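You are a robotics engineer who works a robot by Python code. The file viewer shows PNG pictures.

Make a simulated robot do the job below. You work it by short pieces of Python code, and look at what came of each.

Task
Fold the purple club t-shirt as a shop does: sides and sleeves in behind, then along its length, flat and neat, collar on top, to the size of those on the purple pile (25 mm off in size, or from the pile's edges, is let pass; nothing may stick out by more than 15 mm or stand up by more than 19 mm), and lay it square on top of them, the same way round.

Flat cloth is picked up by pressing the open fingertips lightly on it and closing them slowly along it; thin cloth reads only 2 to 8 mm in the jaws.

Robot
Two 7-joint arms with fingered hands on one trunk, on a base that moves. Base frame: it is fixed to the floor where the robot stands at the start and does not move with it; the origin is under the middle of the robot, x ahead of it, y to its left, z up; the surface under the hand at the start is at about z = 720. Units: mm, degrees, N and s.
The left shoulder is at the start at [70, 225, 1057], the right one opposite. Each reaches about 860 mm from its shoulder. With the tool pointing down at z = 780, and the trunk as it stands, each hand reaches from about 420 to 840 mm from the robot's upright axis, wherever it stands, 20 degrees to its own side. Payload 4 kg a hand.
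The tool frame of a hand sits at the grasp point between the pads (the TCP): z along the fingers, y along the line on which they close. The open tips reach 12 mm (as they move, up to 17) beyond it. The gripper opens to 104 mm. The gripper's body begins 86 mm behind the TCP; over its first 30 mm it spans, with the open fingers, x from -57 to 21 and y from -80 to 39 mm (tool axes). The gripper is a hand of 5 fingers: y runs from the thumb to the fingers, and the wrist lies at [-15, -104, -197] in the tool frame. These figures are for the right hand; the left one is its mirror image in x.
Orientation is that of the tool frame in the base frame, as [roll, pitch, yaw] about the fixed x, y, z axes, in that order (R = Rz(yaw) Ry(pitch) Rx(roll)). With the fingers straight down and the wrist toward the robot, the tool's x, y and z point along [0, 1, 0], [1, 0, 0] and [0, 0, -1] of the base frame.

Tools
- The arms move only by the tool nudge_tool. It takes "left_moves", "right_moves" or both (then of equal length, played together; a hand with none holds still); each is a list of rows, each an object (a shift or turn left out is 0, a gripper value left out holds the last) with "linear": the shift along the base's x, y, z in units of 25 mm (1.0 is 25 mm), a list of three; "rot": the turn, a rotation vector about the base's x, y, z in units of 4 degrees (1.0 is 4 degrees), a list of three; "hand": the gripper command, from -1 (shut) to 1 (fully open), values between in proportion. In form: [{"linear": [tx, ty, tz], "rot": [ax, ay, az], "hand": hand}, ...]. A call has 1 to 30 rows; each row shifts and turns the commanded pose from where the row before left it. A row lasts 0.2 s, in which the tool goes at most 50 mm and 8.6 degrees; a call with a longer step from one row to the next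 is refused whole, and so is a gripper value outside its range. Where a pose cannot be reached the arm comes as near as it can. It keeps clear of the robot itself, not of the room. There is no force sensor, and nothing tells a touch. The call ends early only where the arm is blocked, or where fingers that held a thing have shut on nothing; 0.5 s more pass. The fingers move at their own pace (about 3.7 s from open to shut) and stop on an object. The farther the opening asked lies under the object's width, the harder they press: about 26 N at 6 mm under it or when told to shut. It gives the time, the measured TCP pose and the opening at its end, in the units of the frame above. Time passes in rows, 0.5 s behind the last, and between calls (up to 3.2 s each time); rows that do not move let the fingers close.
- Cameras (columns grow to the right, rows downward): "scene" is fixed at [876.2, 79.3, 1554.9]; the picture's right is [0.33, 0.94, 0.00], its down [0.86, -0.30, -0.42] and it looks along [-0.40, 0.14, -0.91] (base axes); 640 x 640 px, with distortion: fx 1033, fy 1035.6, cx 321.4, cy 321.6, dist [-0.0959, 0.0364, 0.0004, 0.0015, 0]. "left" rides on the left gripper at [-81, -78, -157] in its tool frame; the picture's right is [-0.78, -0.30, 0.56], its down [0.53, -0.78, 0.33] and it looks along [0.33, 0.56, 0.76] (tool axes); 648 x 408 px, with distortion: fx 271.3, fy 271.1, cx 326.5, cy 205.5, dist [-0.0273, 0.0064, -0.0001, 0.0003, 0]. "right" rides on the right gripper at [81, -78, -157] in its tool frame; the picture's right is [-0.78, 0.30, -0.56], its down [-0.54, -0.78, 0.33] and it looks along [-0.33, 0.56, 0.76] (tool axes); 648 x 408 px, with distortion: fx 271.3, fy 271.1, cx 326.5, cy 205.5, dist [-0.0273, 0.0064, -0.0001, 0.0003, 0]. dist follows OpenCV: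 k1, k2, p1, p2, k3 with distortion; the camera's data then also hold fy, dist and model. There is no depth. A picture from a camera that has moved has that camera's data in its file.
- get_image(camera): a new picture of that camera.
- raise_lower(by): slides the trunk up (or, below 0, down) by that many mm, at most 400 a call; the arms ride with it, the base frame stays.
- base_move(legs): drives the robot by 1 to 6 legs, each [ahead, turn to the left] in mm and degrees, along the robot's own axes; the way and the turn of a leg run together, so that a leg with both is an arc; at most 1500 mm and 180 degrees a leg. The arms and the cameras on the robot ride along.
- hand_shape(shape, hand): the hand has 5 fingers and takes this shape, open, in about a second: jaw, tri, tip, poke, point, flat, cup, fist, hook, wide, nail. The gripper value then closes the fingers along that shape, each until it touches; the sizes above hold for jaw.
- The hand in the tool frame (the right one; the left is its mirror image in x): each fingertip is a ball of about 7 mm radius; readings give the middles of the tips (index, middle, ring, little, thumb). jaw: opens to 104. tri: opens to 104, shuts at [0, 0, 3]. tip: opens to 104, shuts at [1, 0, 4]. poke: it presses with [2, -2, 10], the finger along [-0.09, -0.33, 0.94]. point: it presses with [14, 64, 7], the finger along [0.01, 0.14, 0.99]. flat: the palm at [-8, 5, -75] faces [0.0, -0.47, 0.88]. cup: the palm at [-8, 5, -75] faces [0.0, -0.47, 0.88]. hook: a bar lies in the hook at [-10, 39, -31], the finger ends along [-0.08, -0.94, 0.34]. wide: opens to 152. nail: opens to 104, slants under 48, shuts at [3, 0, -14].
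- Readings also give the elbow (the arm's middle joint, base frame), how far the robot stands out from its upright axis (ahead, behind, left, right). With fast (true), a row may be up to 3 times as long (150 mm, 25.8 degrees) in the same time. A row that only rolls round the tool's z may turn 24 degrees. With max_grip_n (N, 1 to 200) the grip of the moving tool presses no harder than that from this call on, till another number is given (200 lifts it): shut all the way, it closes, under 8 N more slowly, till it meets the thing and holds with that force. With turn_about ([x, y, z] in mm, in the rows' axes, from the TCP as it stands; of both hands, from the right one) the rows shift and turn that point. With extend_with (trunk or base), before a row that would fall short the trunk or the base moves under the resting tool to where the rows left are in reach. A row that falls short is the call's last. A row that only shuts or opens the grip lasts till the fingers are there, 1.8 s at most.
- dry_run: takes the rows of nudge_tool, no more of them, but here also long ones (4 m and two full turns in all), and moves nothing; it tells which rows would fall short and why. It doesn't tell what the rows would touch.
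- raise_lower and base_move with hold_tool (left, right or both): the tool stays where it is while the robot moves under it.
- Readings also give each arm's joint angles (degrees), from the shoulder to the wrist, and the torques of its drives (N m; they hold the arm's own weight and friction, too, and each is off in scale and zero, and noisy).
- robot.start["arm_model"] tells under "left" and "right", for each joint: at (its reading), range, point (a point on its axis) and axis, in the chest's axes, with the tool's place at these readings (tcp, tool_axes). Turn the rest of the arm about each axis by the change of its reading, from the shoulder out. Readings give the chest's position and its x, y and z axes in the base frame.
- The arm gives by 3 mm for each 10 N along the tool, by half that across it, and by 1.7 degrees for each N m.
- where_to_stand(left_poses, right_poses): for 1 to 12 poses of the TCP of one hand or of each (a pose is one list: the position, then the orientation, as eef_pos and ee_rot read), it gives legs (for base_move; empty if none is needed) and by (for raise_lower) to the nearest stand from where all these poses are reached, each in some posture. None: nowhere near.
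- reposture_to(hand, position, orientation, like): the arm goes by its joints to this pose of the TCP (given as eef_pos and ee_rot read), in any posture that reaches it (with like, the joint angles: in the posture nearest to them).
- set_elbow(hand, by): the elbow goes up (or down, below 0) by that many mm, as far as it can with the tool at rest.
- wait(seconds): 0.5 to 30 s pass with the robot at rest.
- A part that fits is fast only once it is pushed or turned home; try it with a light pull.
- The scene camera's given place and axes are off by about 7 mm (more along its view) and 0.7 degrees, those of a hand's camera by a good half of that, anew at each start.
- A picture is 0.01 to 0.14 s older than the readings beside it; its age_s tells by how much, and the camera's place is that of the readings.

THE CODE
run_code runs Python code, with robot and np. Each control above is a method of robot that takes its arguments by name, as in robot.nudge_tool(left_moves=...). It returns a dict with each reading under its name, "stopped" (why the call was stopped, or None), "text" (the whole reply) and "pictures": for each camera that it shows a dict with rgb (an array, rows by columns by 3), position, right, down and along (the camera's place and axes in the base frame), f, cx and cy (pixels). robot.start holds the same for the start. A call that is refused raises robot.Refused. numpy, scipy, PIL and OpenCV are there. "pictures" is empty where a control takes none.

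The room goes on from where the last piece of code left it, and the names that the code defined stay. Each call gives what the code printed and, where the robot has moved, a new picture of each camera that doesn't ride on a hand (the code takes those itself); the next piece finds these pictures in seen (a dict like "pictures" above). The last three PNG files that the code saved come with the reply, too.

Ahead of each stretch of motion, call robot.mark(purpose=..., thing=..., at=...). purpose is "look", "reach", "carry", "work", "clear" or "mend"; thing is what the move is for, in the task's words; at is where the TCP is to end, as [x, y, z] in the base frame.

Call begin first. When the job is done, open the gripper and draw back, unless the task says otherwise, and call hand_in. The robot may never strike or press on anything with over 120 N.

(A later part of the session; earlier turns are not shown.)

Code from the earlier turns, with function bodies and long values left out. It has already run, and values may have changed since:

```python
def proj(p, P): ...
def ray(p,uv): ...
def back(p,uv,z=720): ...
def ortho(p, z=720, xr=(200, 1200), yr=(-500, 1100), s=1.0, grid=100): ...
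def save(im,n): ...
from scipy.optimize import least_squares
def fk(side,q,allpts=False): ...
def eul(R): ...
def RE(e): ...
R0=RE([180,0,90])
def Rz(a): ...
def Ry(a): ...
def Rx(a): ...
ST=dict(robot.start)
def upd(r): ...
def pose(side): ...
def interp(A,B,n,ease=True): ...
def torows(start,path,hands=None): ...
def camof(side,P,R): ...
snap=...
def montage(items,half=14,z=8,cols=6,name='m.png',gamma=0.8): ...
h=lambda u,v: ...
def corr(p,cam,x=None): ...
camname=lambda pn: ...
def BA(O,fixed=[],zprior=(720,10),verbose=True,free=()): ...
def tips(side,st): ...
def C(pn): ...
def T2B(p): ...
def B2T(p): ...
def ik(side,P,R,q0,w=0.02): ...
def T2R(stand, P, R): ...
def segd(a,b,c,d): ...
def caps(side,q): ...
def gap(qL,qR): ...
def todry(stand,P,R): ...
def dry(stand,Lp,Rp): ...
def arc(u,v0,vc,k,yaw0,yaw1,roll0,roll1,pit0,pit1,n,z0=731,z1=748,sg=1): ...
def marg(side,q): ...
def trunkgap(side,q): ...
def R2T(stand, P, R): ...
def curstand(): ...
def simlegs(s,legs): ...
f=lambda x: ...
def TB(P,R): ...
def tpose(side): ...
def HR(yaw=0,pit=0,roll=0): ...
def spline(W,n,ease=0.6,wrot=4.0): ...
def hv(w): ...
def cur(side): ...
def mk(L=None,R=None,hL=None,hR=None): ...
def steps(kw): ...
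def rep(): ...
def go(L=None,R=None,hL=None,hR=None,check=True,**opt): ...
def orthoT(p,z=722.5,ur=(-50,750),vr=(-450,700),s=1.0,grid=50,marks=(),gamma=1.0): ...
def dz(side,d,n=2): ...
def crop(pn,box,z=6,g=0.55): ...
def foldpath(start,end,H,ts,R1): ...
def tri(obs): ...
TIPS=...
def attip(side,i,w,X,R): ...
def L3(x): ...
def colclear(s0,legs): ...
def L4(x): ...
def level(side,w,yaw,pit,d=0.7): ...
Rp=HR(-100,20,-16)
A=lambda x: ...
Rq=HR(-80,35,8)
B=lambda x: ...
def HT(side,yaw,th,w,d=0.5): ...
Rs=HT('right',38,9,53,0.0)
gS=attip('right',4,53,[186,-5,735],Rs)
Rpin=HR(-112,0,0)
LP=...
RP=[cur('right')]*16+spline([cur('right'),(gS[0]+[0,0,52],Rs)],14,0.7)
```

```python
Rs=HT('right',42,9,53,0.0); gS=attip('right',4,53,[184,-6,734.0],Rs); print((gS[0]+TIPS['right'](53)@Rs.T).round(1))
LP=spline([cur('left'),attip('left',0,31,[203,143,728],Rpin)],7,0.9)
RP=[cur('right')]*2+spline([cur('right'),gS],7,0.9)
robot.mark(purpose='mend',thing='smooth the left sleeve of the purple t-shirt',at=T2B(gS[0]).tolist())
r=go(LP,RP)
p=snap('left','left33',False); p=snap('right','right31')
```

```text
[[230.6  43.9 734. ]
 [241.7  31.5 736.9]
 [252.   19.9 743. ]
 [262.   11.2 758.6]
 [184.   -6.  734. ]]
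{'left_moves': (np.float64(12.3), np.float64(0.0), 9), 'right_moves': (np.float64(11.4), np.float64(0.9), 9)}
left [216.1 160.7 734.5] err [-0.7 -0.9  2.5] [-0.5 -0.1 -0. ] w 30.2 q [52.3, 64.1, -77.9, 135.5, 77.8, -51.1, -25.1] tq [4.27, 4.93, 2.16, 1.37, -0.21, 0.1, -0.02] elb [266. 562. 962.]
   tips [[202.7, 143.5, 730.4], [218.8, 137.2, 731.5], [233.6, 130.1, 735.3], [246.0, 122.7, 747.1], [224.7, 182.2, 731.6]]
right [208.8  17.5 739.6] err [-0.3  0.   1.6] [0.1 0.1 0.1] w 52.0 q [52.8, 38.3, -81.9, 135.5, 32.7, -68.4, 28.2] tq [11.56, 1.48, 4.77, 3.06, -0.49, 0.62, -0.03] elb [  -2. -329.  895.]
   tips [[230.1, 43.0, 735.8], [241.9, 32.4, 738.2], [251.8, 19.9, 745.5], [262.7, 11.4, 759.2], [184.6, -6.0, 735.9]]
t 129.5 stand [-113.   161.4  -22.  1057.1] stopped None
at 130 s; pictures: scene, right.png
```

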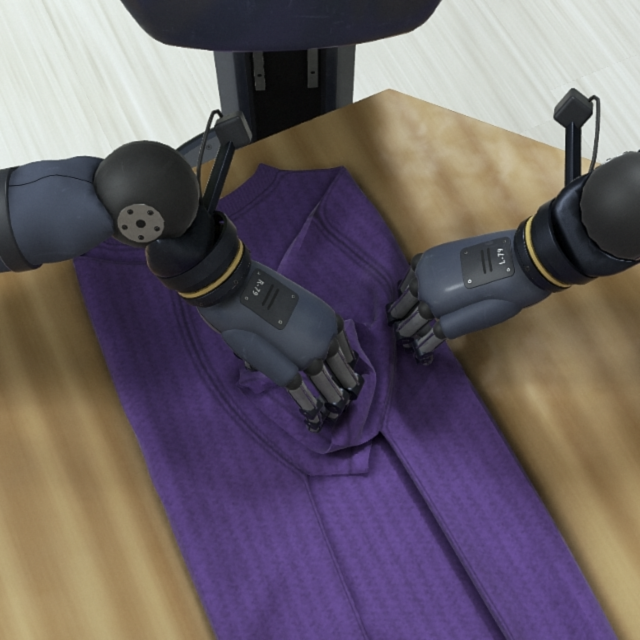

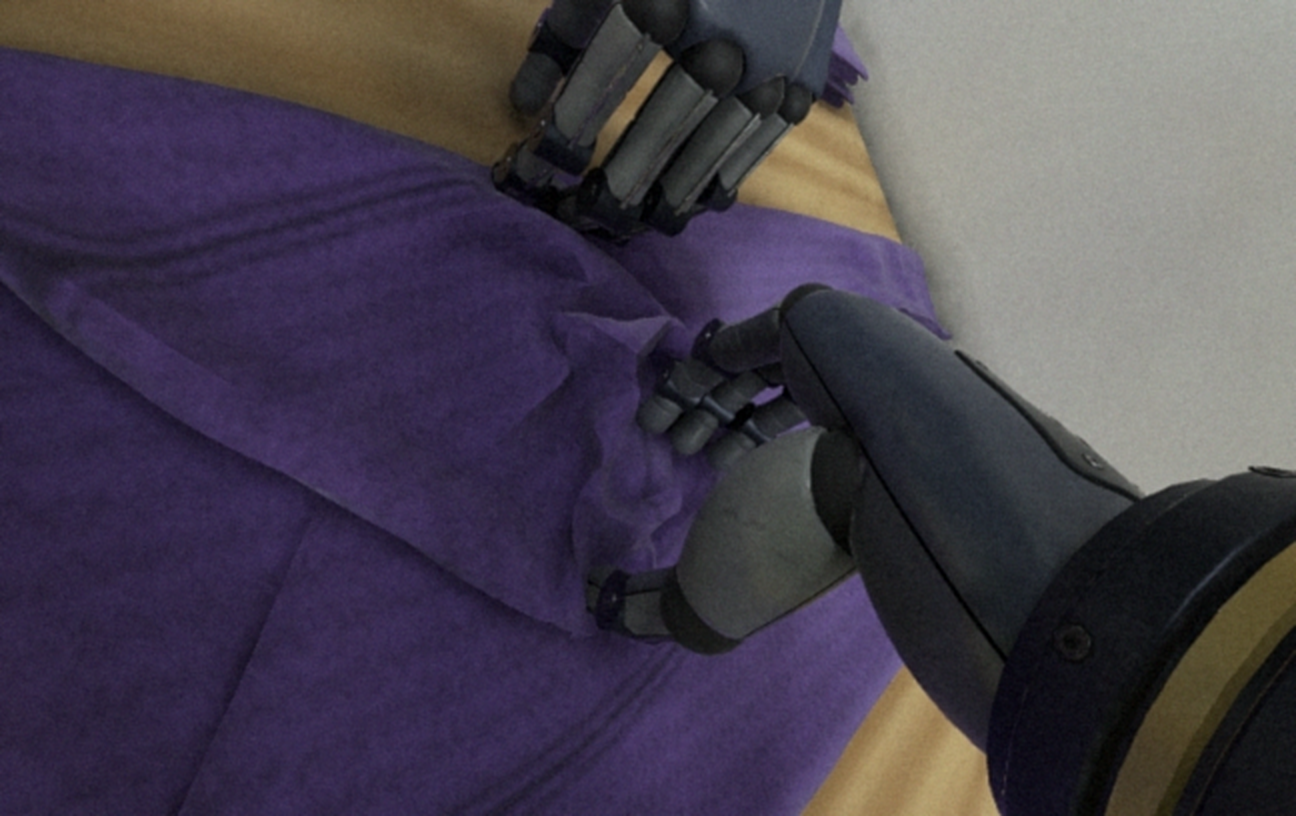

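```python
P0,Ra=cur('right'); Re=HT('right',28,9,78,0.0); gE=attip('right',4,78,[160,-44,732.3],Re); print((gE[0]+TIPS['right'](78)@Re.T).round(1))
RP=[(P0+[0,0,-1.8],Ra)]*2; RP+=spline([RP[-1],gE],8,0.3)
LP=dz('left',[0,0,-1.5],1)
r=go(LP,RP,None,[None,None,None,hv(57),hv(61),hv(65),hv(69),hv(73.5),hv(78)])
p=snap('left','left34'); p=snap('right','right32')
```

```text
[[239.4   4.8 732.3]
 [247.2  -9.9 735.2]
 [254.3 -23.5 741.3]
 [262.  -34.4 756.9]
 [160.  -44.  732.3]]
{'left_moves': (np.float64(1.5), np.float64(0.0), 10), 'right_moves': (np.float64(5.8), np.float64(2.0), 10)}
left [216.2 161.  734.5] err [-0.6 -0.6  4. ] [-0.7 -0.1 -0. ] w 29.6 q [52.1, 64.3, -77.8, 135.5, 77.7, -50.8, -25.3] tq [3.76, 4.51, 0.77, 1.08, -0.19, -0.24, -0.03] elb [265. 563. 962.]
   tips [[201.6, 142.7, 730.1], [218.5, 136.1, 730.9], [233.6, 130.4, 735.4], [246.0, 123.1, 747.2], [224.8, 182.5, 731.6]]
right [201.2 -21.3 738.2] err [0.  0.1 1.9] [ 0.2 -0.3  0.2] w 60.0 q [49.3, 42.8, -80.1, 139.0, 25.3, -74.4, 39.1] tq [10.39, 1.85, 4.64, 3.31, -0.41, 0.23, 0.01] elb [ -31. -341.  894.]
   tips [[232.9, 2.2, 733.0], [242.3, -12.2, 737.0], [250.7, -24.5, 742.5], [258.2, -36.9, 759.6], [175.3, -35.4, 732.8]]
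t 132.0 stand [-113.   161.4  -22.  1057.5] stopped None
at 133 s; pictures: scene, left.png, right.png
```

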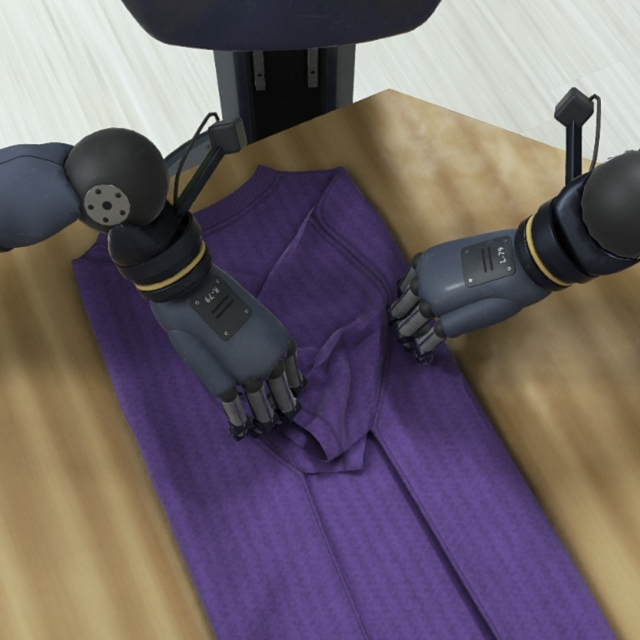

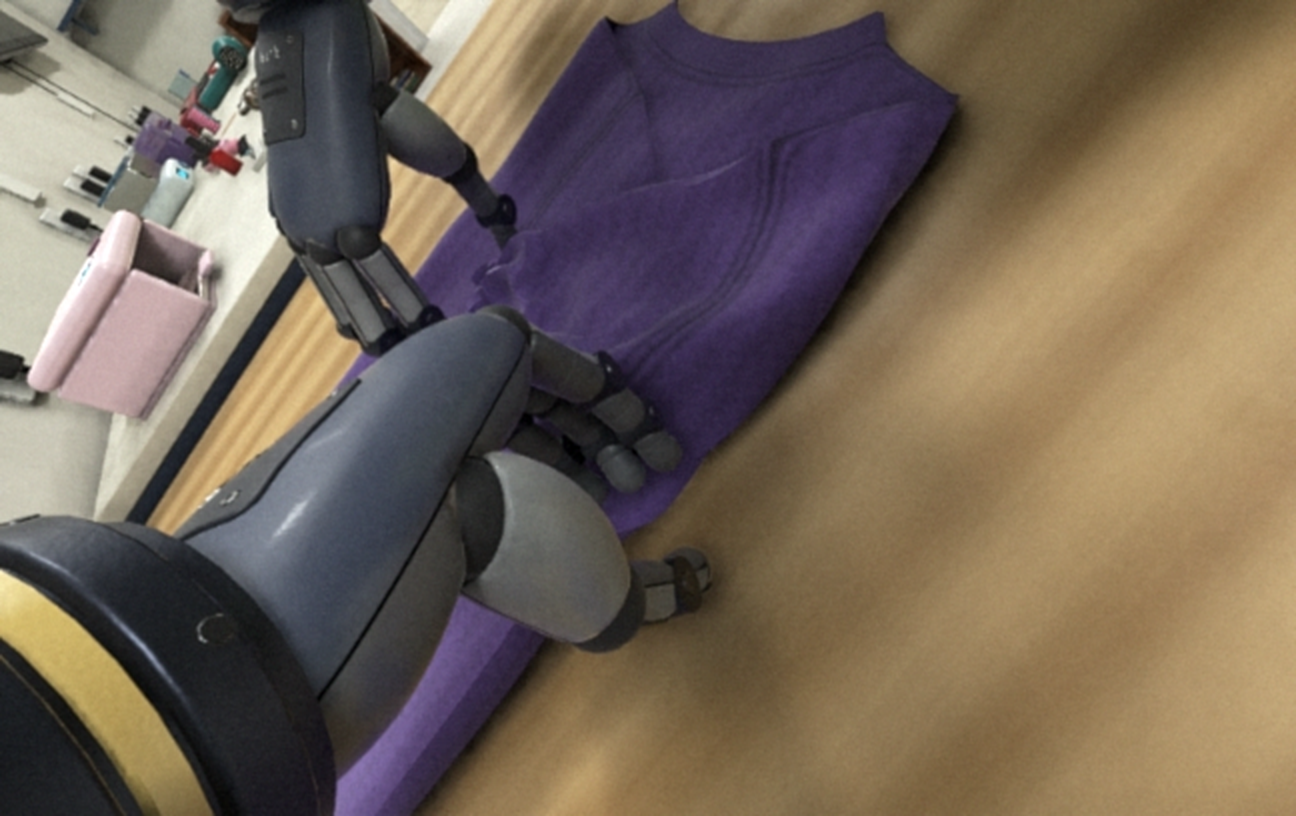

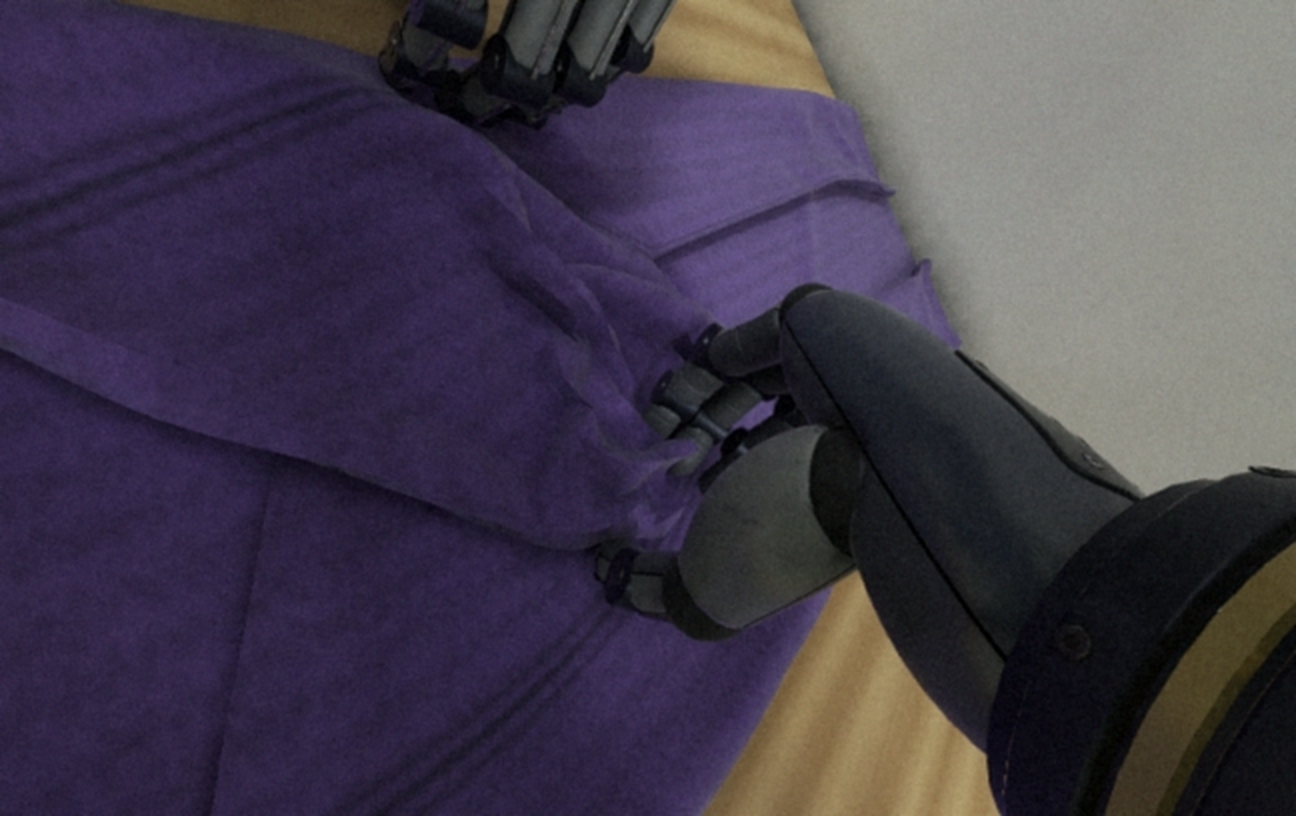

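```python
P0,Ra=cur('right')
RP=spline([(P0,Ra),(P0+[0,0,25],Ra),(np.array([185,-70,800.]),HR(70,5,5))],9,0.6)
r=go(None,RP,None,[None,None,hv(40)])
p=snap('right','right33'); p=snap('scene','scene19',False); p=snap('left','left35',False)
save(orthoT(C('scene19'),z=736,ur=(0,350),vr=(-130,200),s=3,gamma=0.55,grid=25),'o1.png')
```

```text
{'right_moves': (np.float64(14.3), np.float64(7.3), 9)}
left [216.  161.1 734.6] err [-0.8 -0.6  4.1] [-0.7 -0.1 -0. ] w 29.9 q [52.2, 64.3, -77.8, 135.6, 77.7, -50.8, -25.2] tq [3.51, 3.94, 0.89, 0.92, -0.32, -0.17, 0.0] elb [265. 563. 962.]
   tips [[201.4, 142.8, 730.2], [218.3, 136.1, 731.0], [233.4, 130.4, 735.5], [245.8, 123.1, 747.3], [224.6, 182.5, 731.7]]
right [185.2 -69.8 801.2] err [0.2 0.2 1.2] [-0.  -0.  -0.1] w 37.6 q [63.2, 60.9, -74.5, 129.1, 94.4, -52.1, -33.1] tq [11.27, 2.4, 6.02, 1.25, 0.16, 0.66, 0.01] elb [ -89. -391.  982.]
   tips [[189.7, -42.6, 800.4], [204.6, -49.3, 801.0], [220.3, -52.7, 804.8], [234.4, -58.1, 818.6], [175.8, -95.2, 794.8]]
t 135.4 stand [-113.   161.4  -22.  1057.1] stopped None
at 135 s; pictures: scene, right.png, o1.png
```

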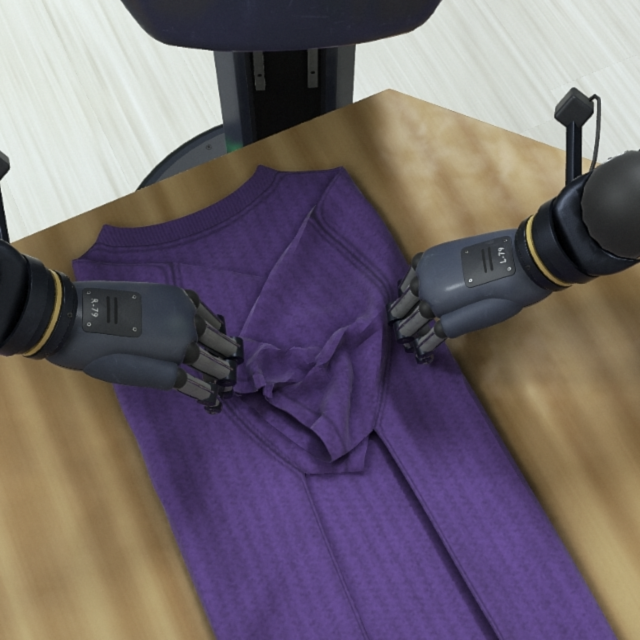

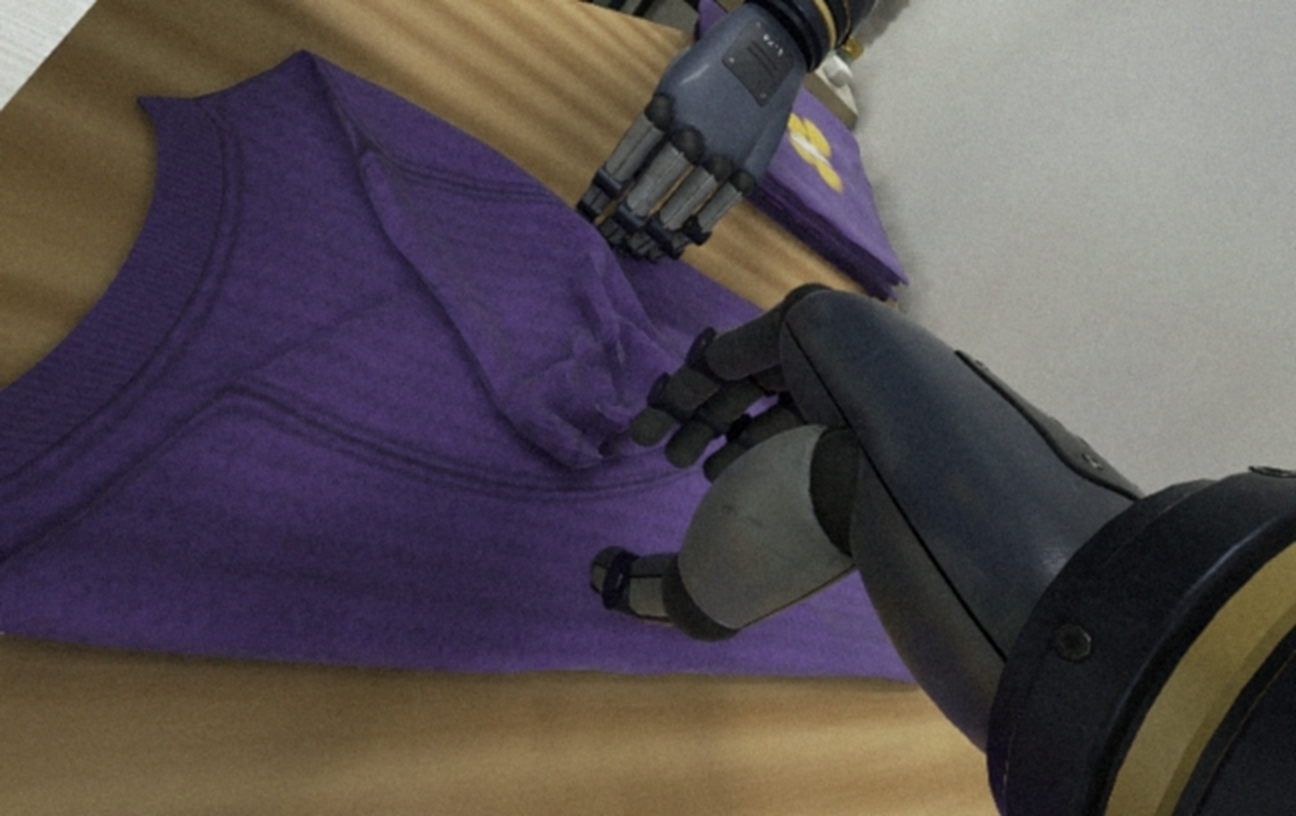

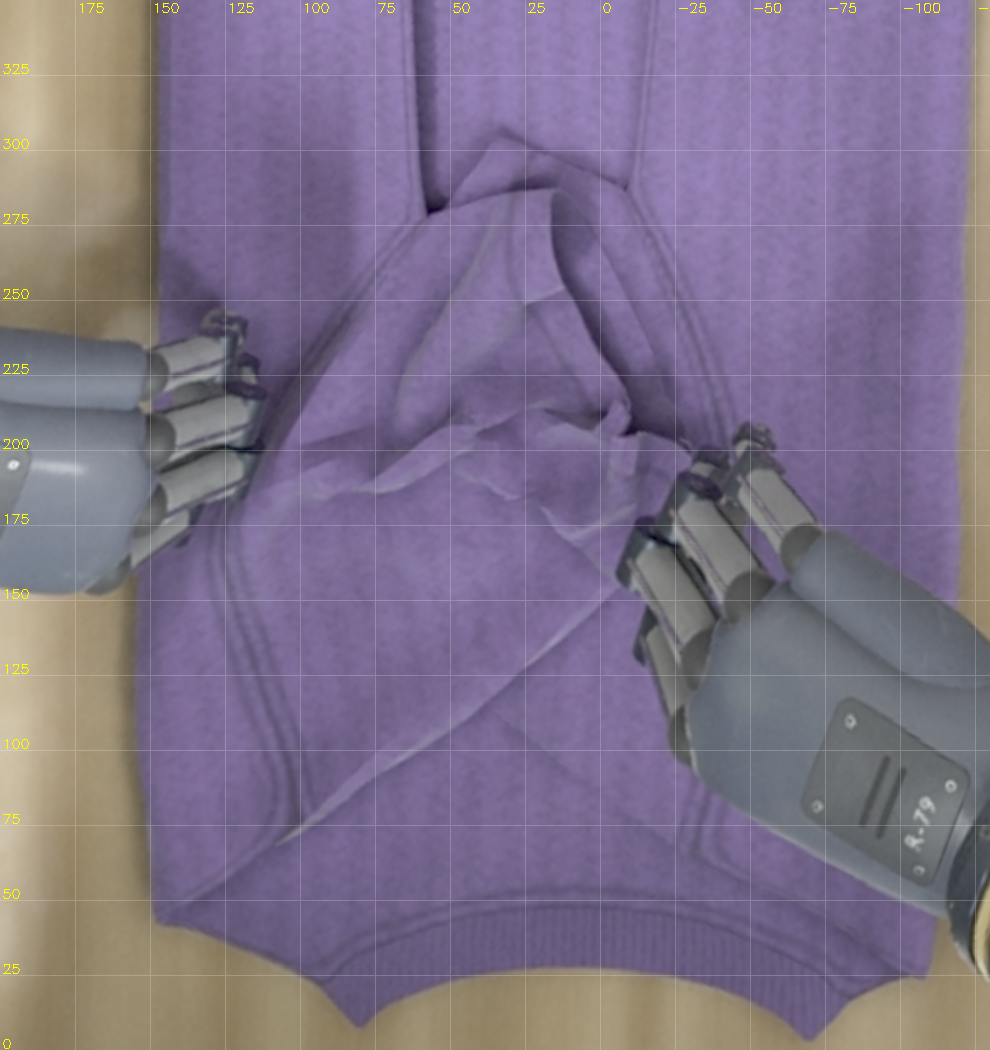

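```python
save(np.hstack([crop('scene19',(205,320,325,440),6,0.5),crop('right33',(220,150,340,270),6,0.45)]),'o1.png')
save(crop('left35',(200,70,400,230),6,0.5),'o2.png')
```

```text
at 135 s; pictures: o1.png, o2.png
```

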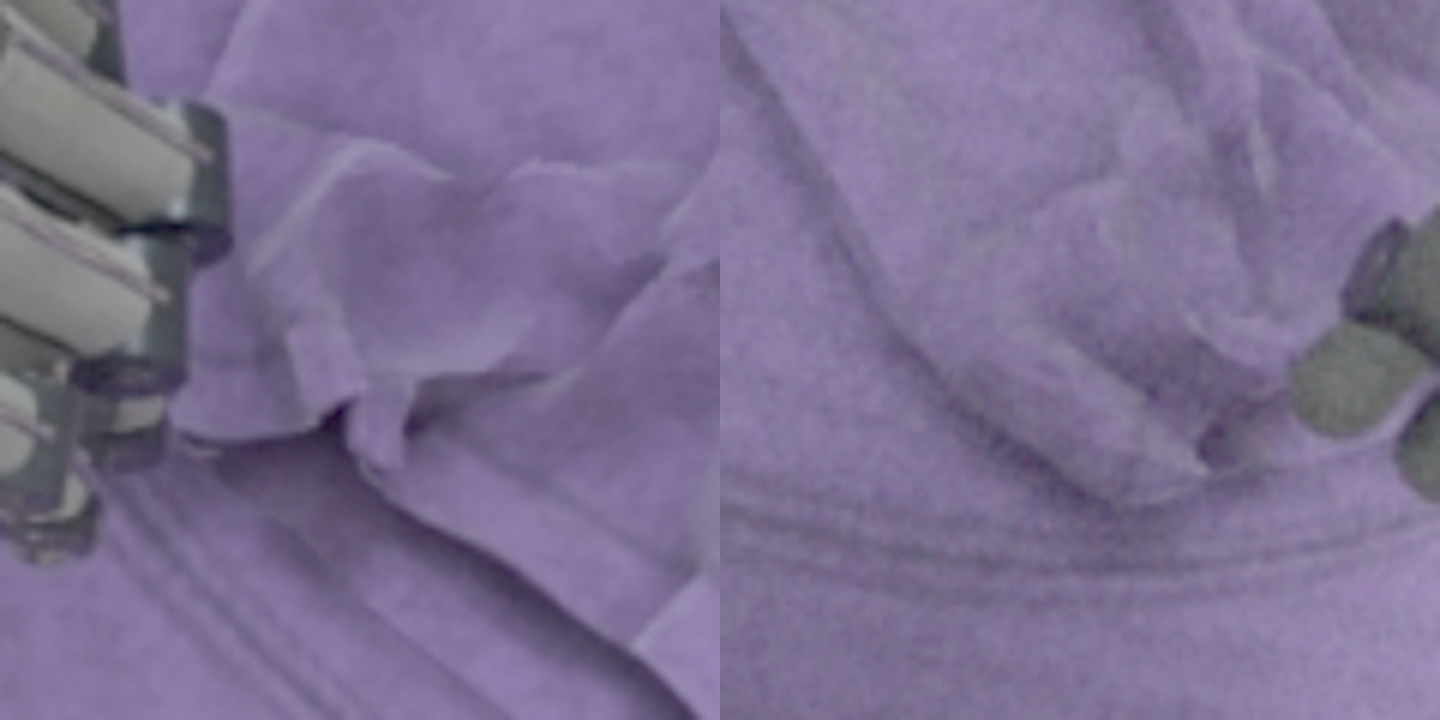

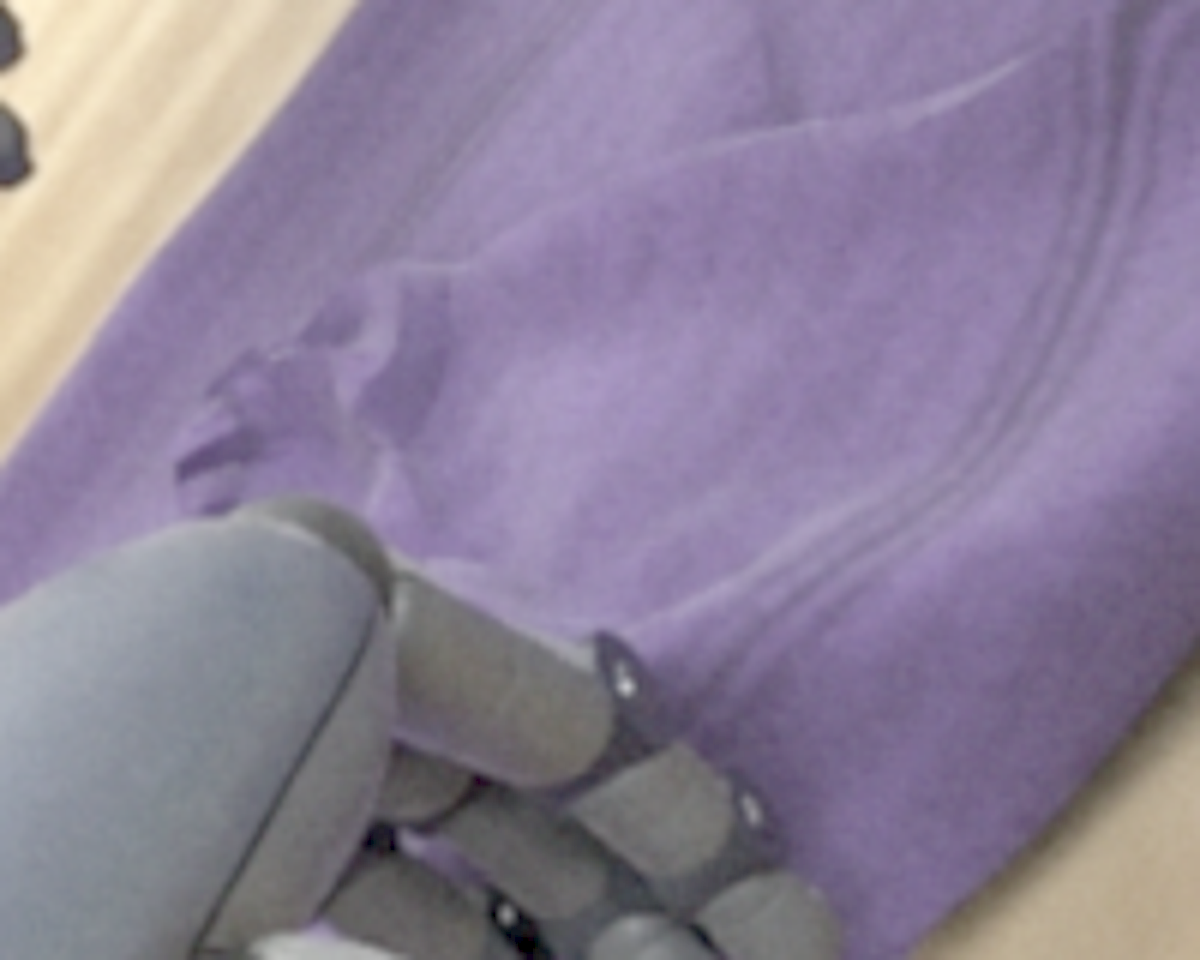

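```python
print(tri([('scene19',(205+172/6,320+418/6)),('right33',(220+(1150-720)/6,150+500/6))]),tri([('scene19',(205+355/6,320+395/6)),('right33',(220+(1200-720)/6,150+465/6))]))
Rg=HR(82,5,1.5); gR=attip('right',0,38,[183,-3,735.3],Rg); print((gR[0]+TIPS['right'](38)@Rg.T).round(1))
RP=spline([cur('right'),(gR[0]+[0,-3,30],Rg),gR],9,0.9)
robot.mark(purpose='mend',thing='draw the left sleeve of the purple t-shirt flat',at=T2B(gR[0]).tolist())
r=go(None,RP)
p=snap('right','right34',False)
save(crop('right34',(220,170,400,330),5,0.45),'o2.png')
```

```text
(array([198.3, -31.9, 737.1]), [1.9, 1.9]) (array([208.4, -14.4, 734.2]), [9.3, 9.3])
[[183.   -3.  735.3]
 [199.6  -5.4 737. ]
 [215.3  -7.8 741.9]
 [229.7  -8.3 756.5]
 [181.3 -56.3 735. ]]
{'right_moves': (np.float64(12.5), np.float64(3.4), 9)}
left [216.  161.  734.5] err [-0.8 -0.7  4. ] [-0.7 -0.1 -0. ] w 30.2 q [52.2, 64.3, -77.8, 135.6, 77.7, -50.8, -25.2] tq [3.76, 4.37, 0.89, 0.96, -0.29, -0.26, 0.01] elb [265. 563. 962.]
   tips [[201.4, 142.7, 730.1], [218.3, 136.0, 730.9], [233.4, 130.3, 735.4], [245.8, 123.0, 747.2], [224.6, 182.4, 731.6]]
right [184.7 -29.3 739.7] err [-0.1  0.4  0.7] [ 0.   0.1 -0.1] w 37.7 q [59.6, 50.1, -80.4, 124.7, 85.7, -54.3, -38.9] tq [11.47, 1.93, 5.6, 2.54, 0.19, 0.65, -0.08] elb [ -41. -370.  945.]
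   tips [[183.5, -1.9, 736.8], [199.5, -5.3, 737.9], [215.5, -5.0, 742.0], [230.2, -6.3, 756.1], [180.9, -56.5, 735.3]]
t 137.7 stand [-113.   161.4  -22.  1057.1] stopped None
at 138 s; pictures: scene, o2.png
```

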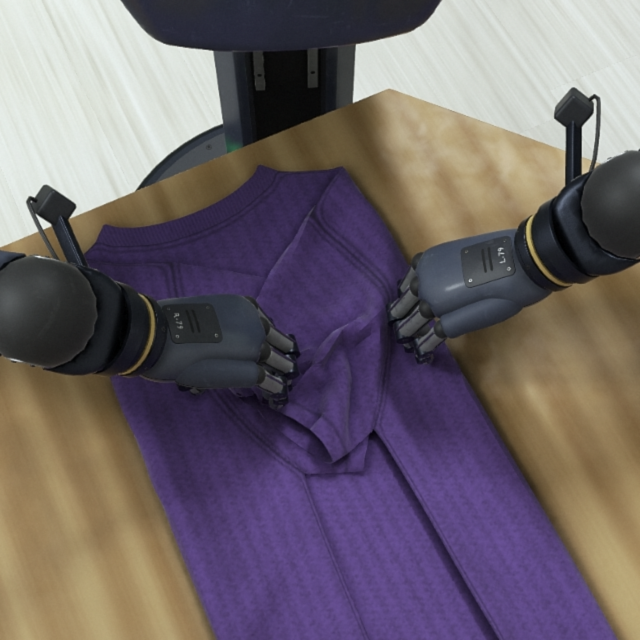

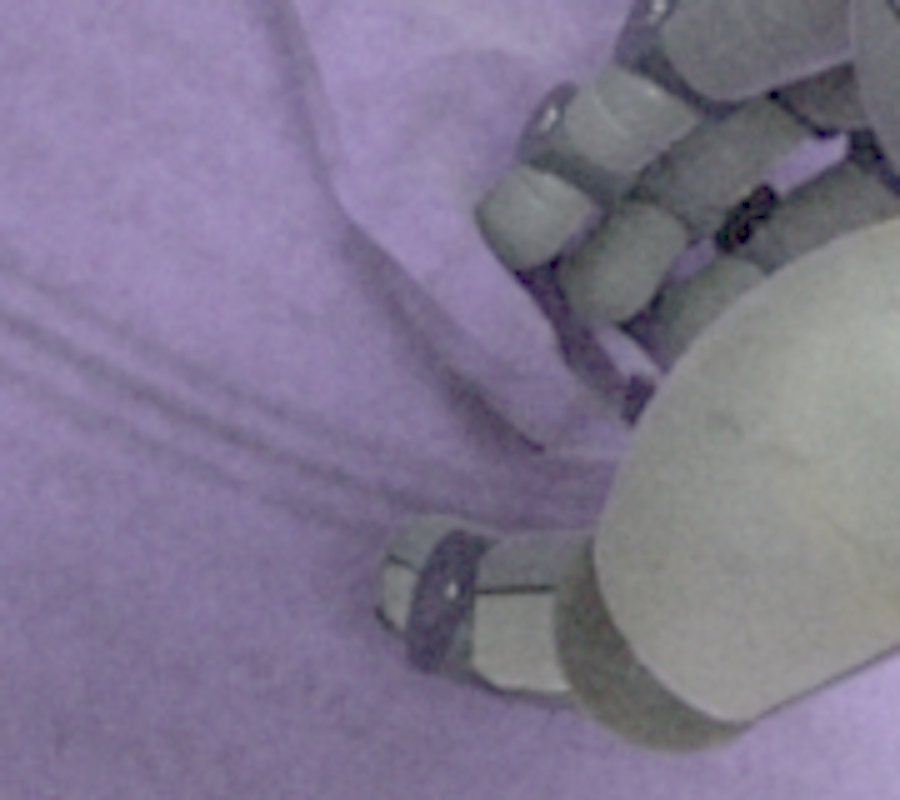

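```python
RP=dz('right',[3,16,0],7); RP+=[RP[-1]]*3
r=go(None,RP,None,-1)
print(ST['right_fingertips'])
p=snap('right','right35',False)
save(crop('right35',(220,170,400,330),5,0.45),'o2.png')
```

```text
{'right_moves': (np.float64(2.3), np.float64(0.0), 10)}
left [216.  160.9 734.6] err [-0.8 -0.8  4.1] [-0.7 -0.1 -0. ] w 29.6 q [52.1, 64.3, -77.9, 135.5, 77.7, -50.7, -25.3] tq [3.68, 4.43, 0.96, 0.82, -0.31, -0.28, -0.01] elb [265. 563. 962.]
   tips [[201.4, 142.6, 730.2], [218.3, 135.9, 731.0], [233.4, 130.2, 735.5], [245.8, 122.9, 747.3], [224.5, 182.3, 731.7]]
right [187.7 -13.7 740. ] err [-0.1 -0.   1. ] [ 0.   0.1 -0.1] w 0.0 q [60.5, 47.4, -81.9, 124.7, 83.4, -53.8, -35.5] tq [12.35, 2.16, 5.97, 1.98, 0.14, 0.67, -0.05] elb [ -26. -364.  943.]
   tips [[182.3, -9.8, 735.6], [199.2, -12.0, 737.3], [213.4, -18.8, 742.0], [229.4, -18.1, 755.7], [186.6, -22.3, 736.2]]
t 140.0 stand [-113.   161.4  -22.  1057.8] stopped None
[[6.2, 2.9, 4.0], [-10.9, 3.2, 3.7], [-26.3, -1.4, 0.1], [-43.1, 2.1, -12.2], [0.1, -8.8, 3.5]]
at 140 s; pictures: scene, o2.png
```

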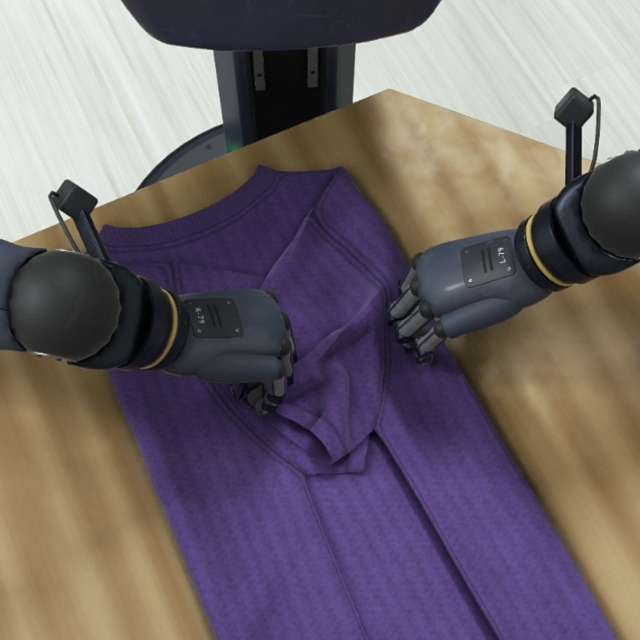

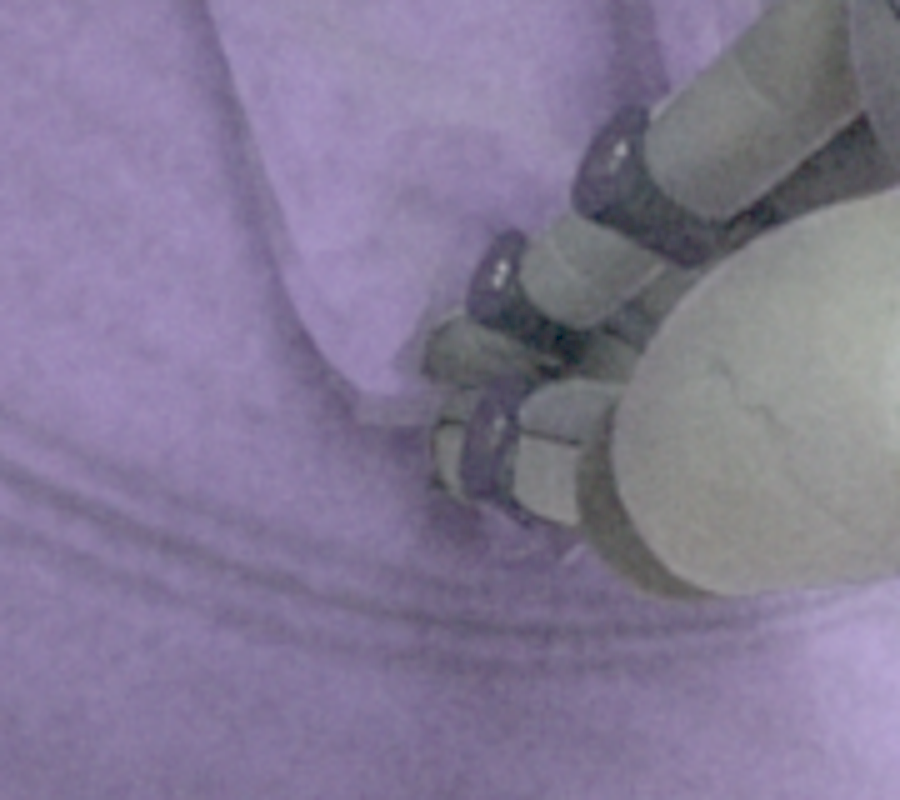

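```python
P0,Ra=cur('right')
RP=spline([(P0,Ra),(P0+[-5,-7,12],HR(86,5,12)),(np.array([172,-41,753.]),HR(94,5,28))],7,0.7)
r=go(None,RP)
p=snap('right','right36'); p=snap('scene','scene20',False); p=snap('left','left36')
save(orthoT(C('scene20'),z=736,ur=(0,350),vr=(-130,200),s=3,gamma=0.55,grid=25),'o1.png')
```

```text
{'right_moves': (np.float64(6.9), np.float64(5.6), 7)}
left [215.9 160.9 734.4] err [-0.9 -0.8  3.9] [-0.7 -0.2 -0. ] w 31.0 q [52.1, 64.3, -77.9, 135.6, 77.5, -50.7, -25.2] tq [3.71, 4.23, 0.99, 1.0, -0.36, -0.37, 0.04] elb [265. 563. 962.]
   tips [[201.3, 142.6, 730.0], [218.2, 135.9, 730.8], [233.3, 130.2, 735.4], [245.7, 122.9, 747.2], [224.4, 182.3, 731.5]]
right [171.7 -40.5 754.6] err [-0.3  0.5  1.6] [ 0.3 -0.   0.1] w 0.0 q [45.6, 55.7, -68.6, 112.5, 126.2, -57.5, -87.8] tq [10.87, 4.52, 6.3, 2.4, 0.84, 0.03, -0.01] elb [ -94. -372.  922.]
   tips [[165.6, -36.2, 751.8], [182.6, -35.7, 754.1], [197.9, -41.1, 756.7], [213.3, -43.5, 771.0], [173.5, -44.4, 748.6]]
t 141.9 stand [-113.   161.4  -22.  1057.8] stopped None
at 142 s; pictures: scene, right.png, left.png, o1.png
```

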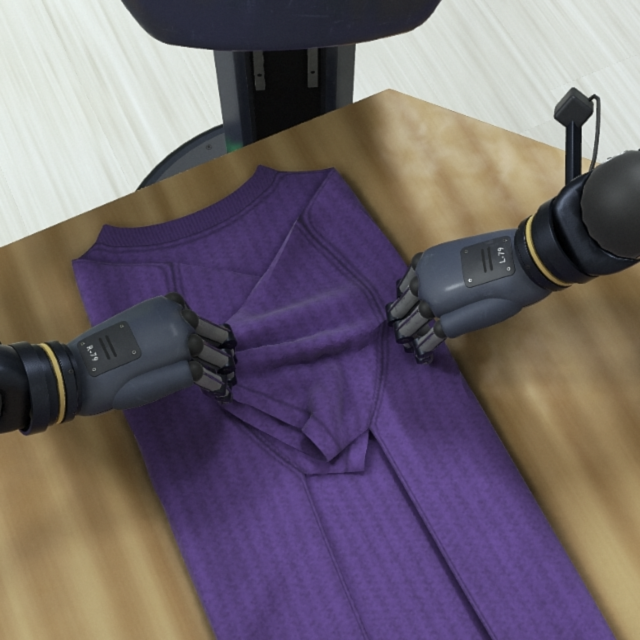

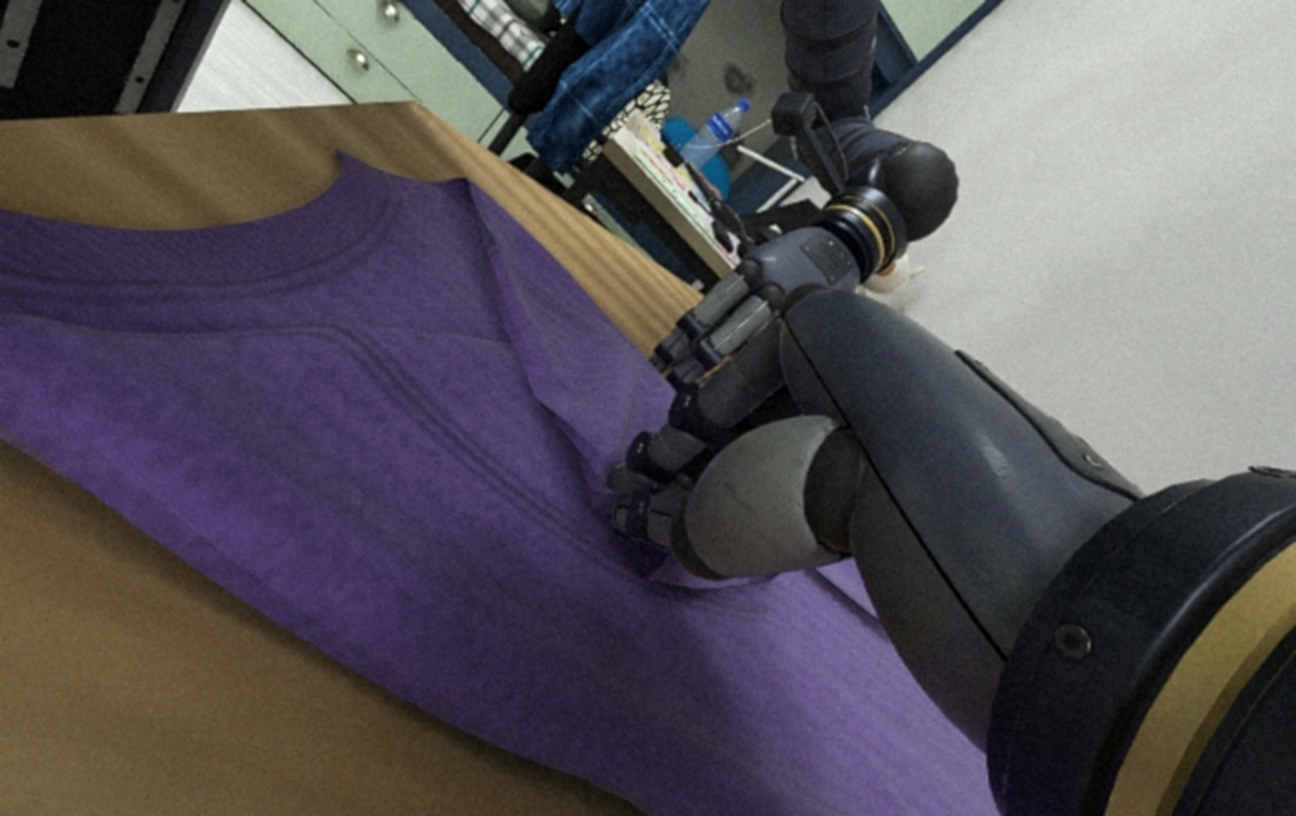

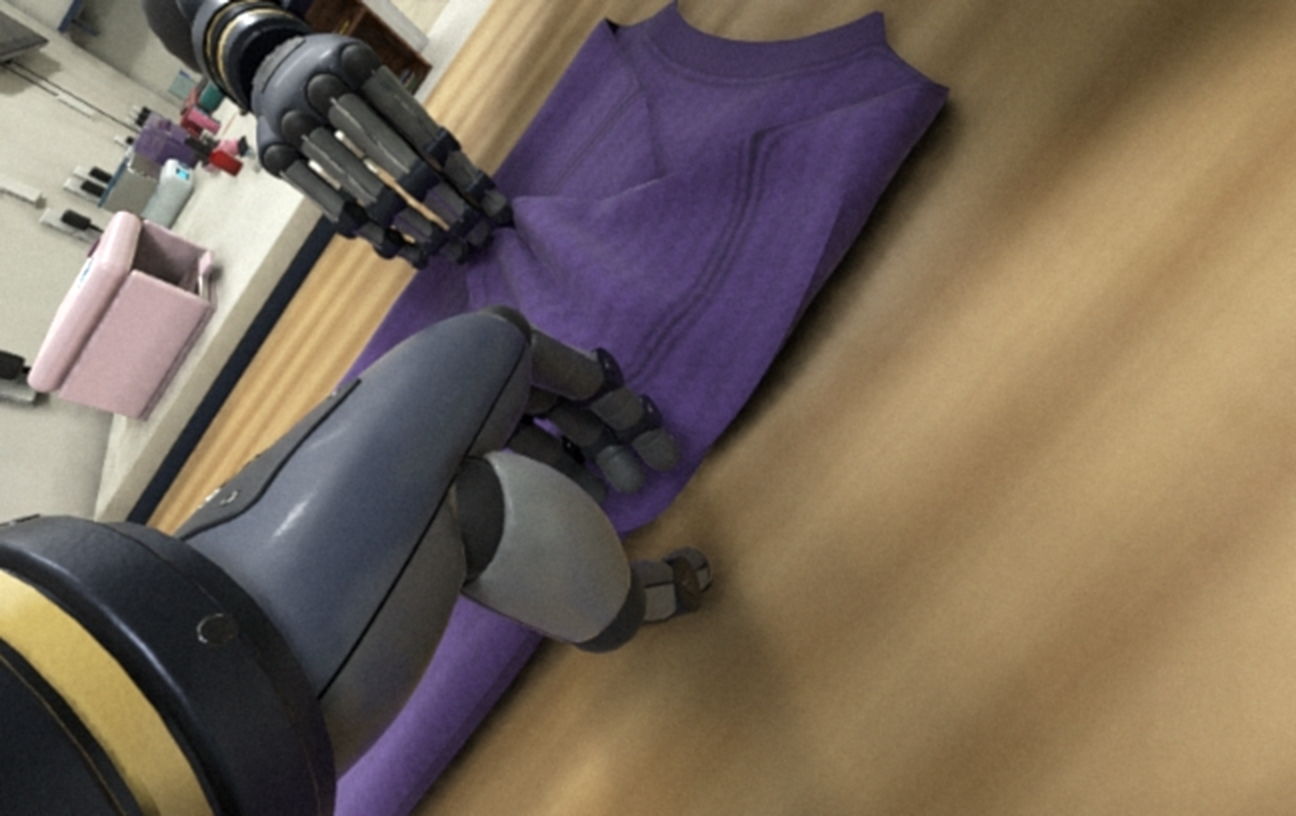

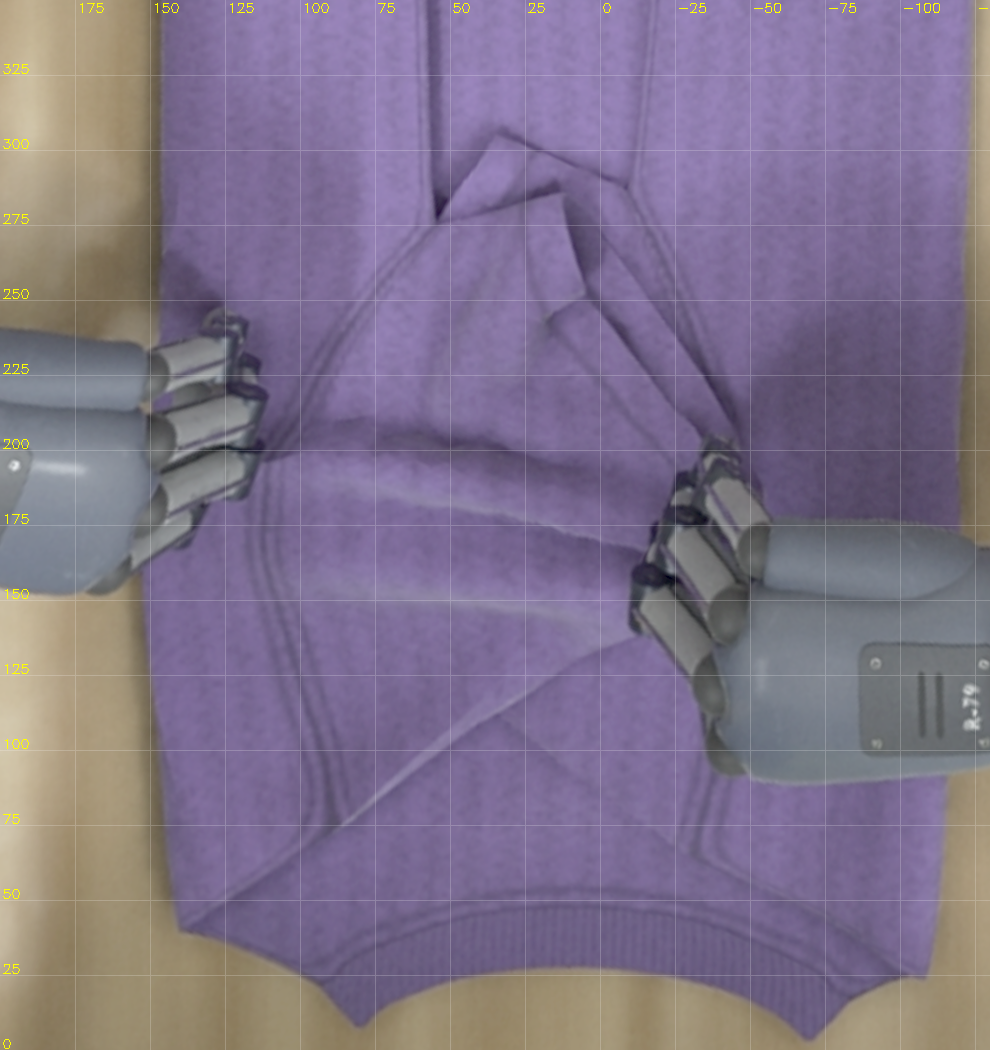

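```python
rep()
PR,RR=cur('right'); PL,RL=cur('left')
RP=spline([(PR,RR),(PR+[-1,-3,1],RR)],4,0); RP+=spline([RP[-1],(PR+[-4,-30,14],HR(92,5,24)),(np.array([230,-130,870.]),HR(40,8,0))],12,0.5)
LP=[(PL,RL)]*4+spline([(PL,RL),(PL+[0,0,30],RL),(np.array([330,215,880.]),HR(-50,10,0))],12,0.6)
robot.mark(purpose='clear',thing='the folded sides of the purple t-shirt',at=T2B(RP[-1][0]).tolist())
r=go(LP,RP,None,hv(34))
p=snap('right','right37'); p=snap('scene','scene21',False); p=snap('left','left37')
save(orthoT(C('scene21'),z=730,ur=(-50,500),vr=(-200,250),s=1.8,gamma=0.6),'o1.png')
```

```text
left [215.9 160.9 734.4] err [-0.9 -0.8  3.9] [-0.7 -0.2 -0. ] w 31.0 q [52.1, 64.3, -77.9, 135.6, 77.5, -50.7, -25.2] tq [3.71, 4.23, 0.99, 1.0, -0.36, -0.37, 0.04] elb [265. 563. 962.]
   tips [[201.3, 142.6, 730.0], [218.2, 135.9, 730.8], [233.3, 130.2, 735.4], [245.7, 122.9, 747.2], [224.4, 182.3, 731.5]]
right [171.7 -40.5 754.6] err [-0.3  0.5  1.6] [ 0.3 -0.   0.1] w 0.0 q [45.6, 55.7, -68.6, 112.5, 126.2, -57.5, -87.8] tq [10.87, 4.52, 6.3, 2.4, 0.84, 0.03, -0.01] elb [ -94. -372.  922.]
   tips [[165.6, -36.2, 751.8], [182.6, -35.7, 754.1], [197.9, -41.1, 756.7], [213.3, -43.5, 771.0], [173.5, -44.4, 748.6]]
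t 141.9 stand [-113.   161.4  -22.  1057.8] stopped None
{'left_moves': (np.float64(23.1), np.float64(7.8), 16), 'right_moves': (np.float64(16.2), np.float64(6.6), 16)}
NOT RUN left hand would fall short: row 9, 10, 11, 12 (row 9: joint 4 at its end (1 is at the shoulder); short by 19.0 mm and 7.0 degrees; the last pose is in reach with the trunk moved by -150.0 mm; with extend_with the robot looks for a place from which the rows are in reach)
left fingertips at the last pose, as now bent (base frame): [[684.0, 356.0, 877.0], [695.0, 368.0, 880.0], [705.0, 380.0, 886.0], [715.0, 389.0, 900.0], [655.0, 391.0, 874.0]]
right fingertips at the last pose, as now bent (base frame): [[612.0, 28.0, 867.0], [624.0, 16.0, 868.0], [633.0, 2.0, 872.0], [645.0, -7.0, 887.0], [610.0, 16.0, 866.0]]
at 142 s; pictures: scene, right.png, left.png, o1.png
```

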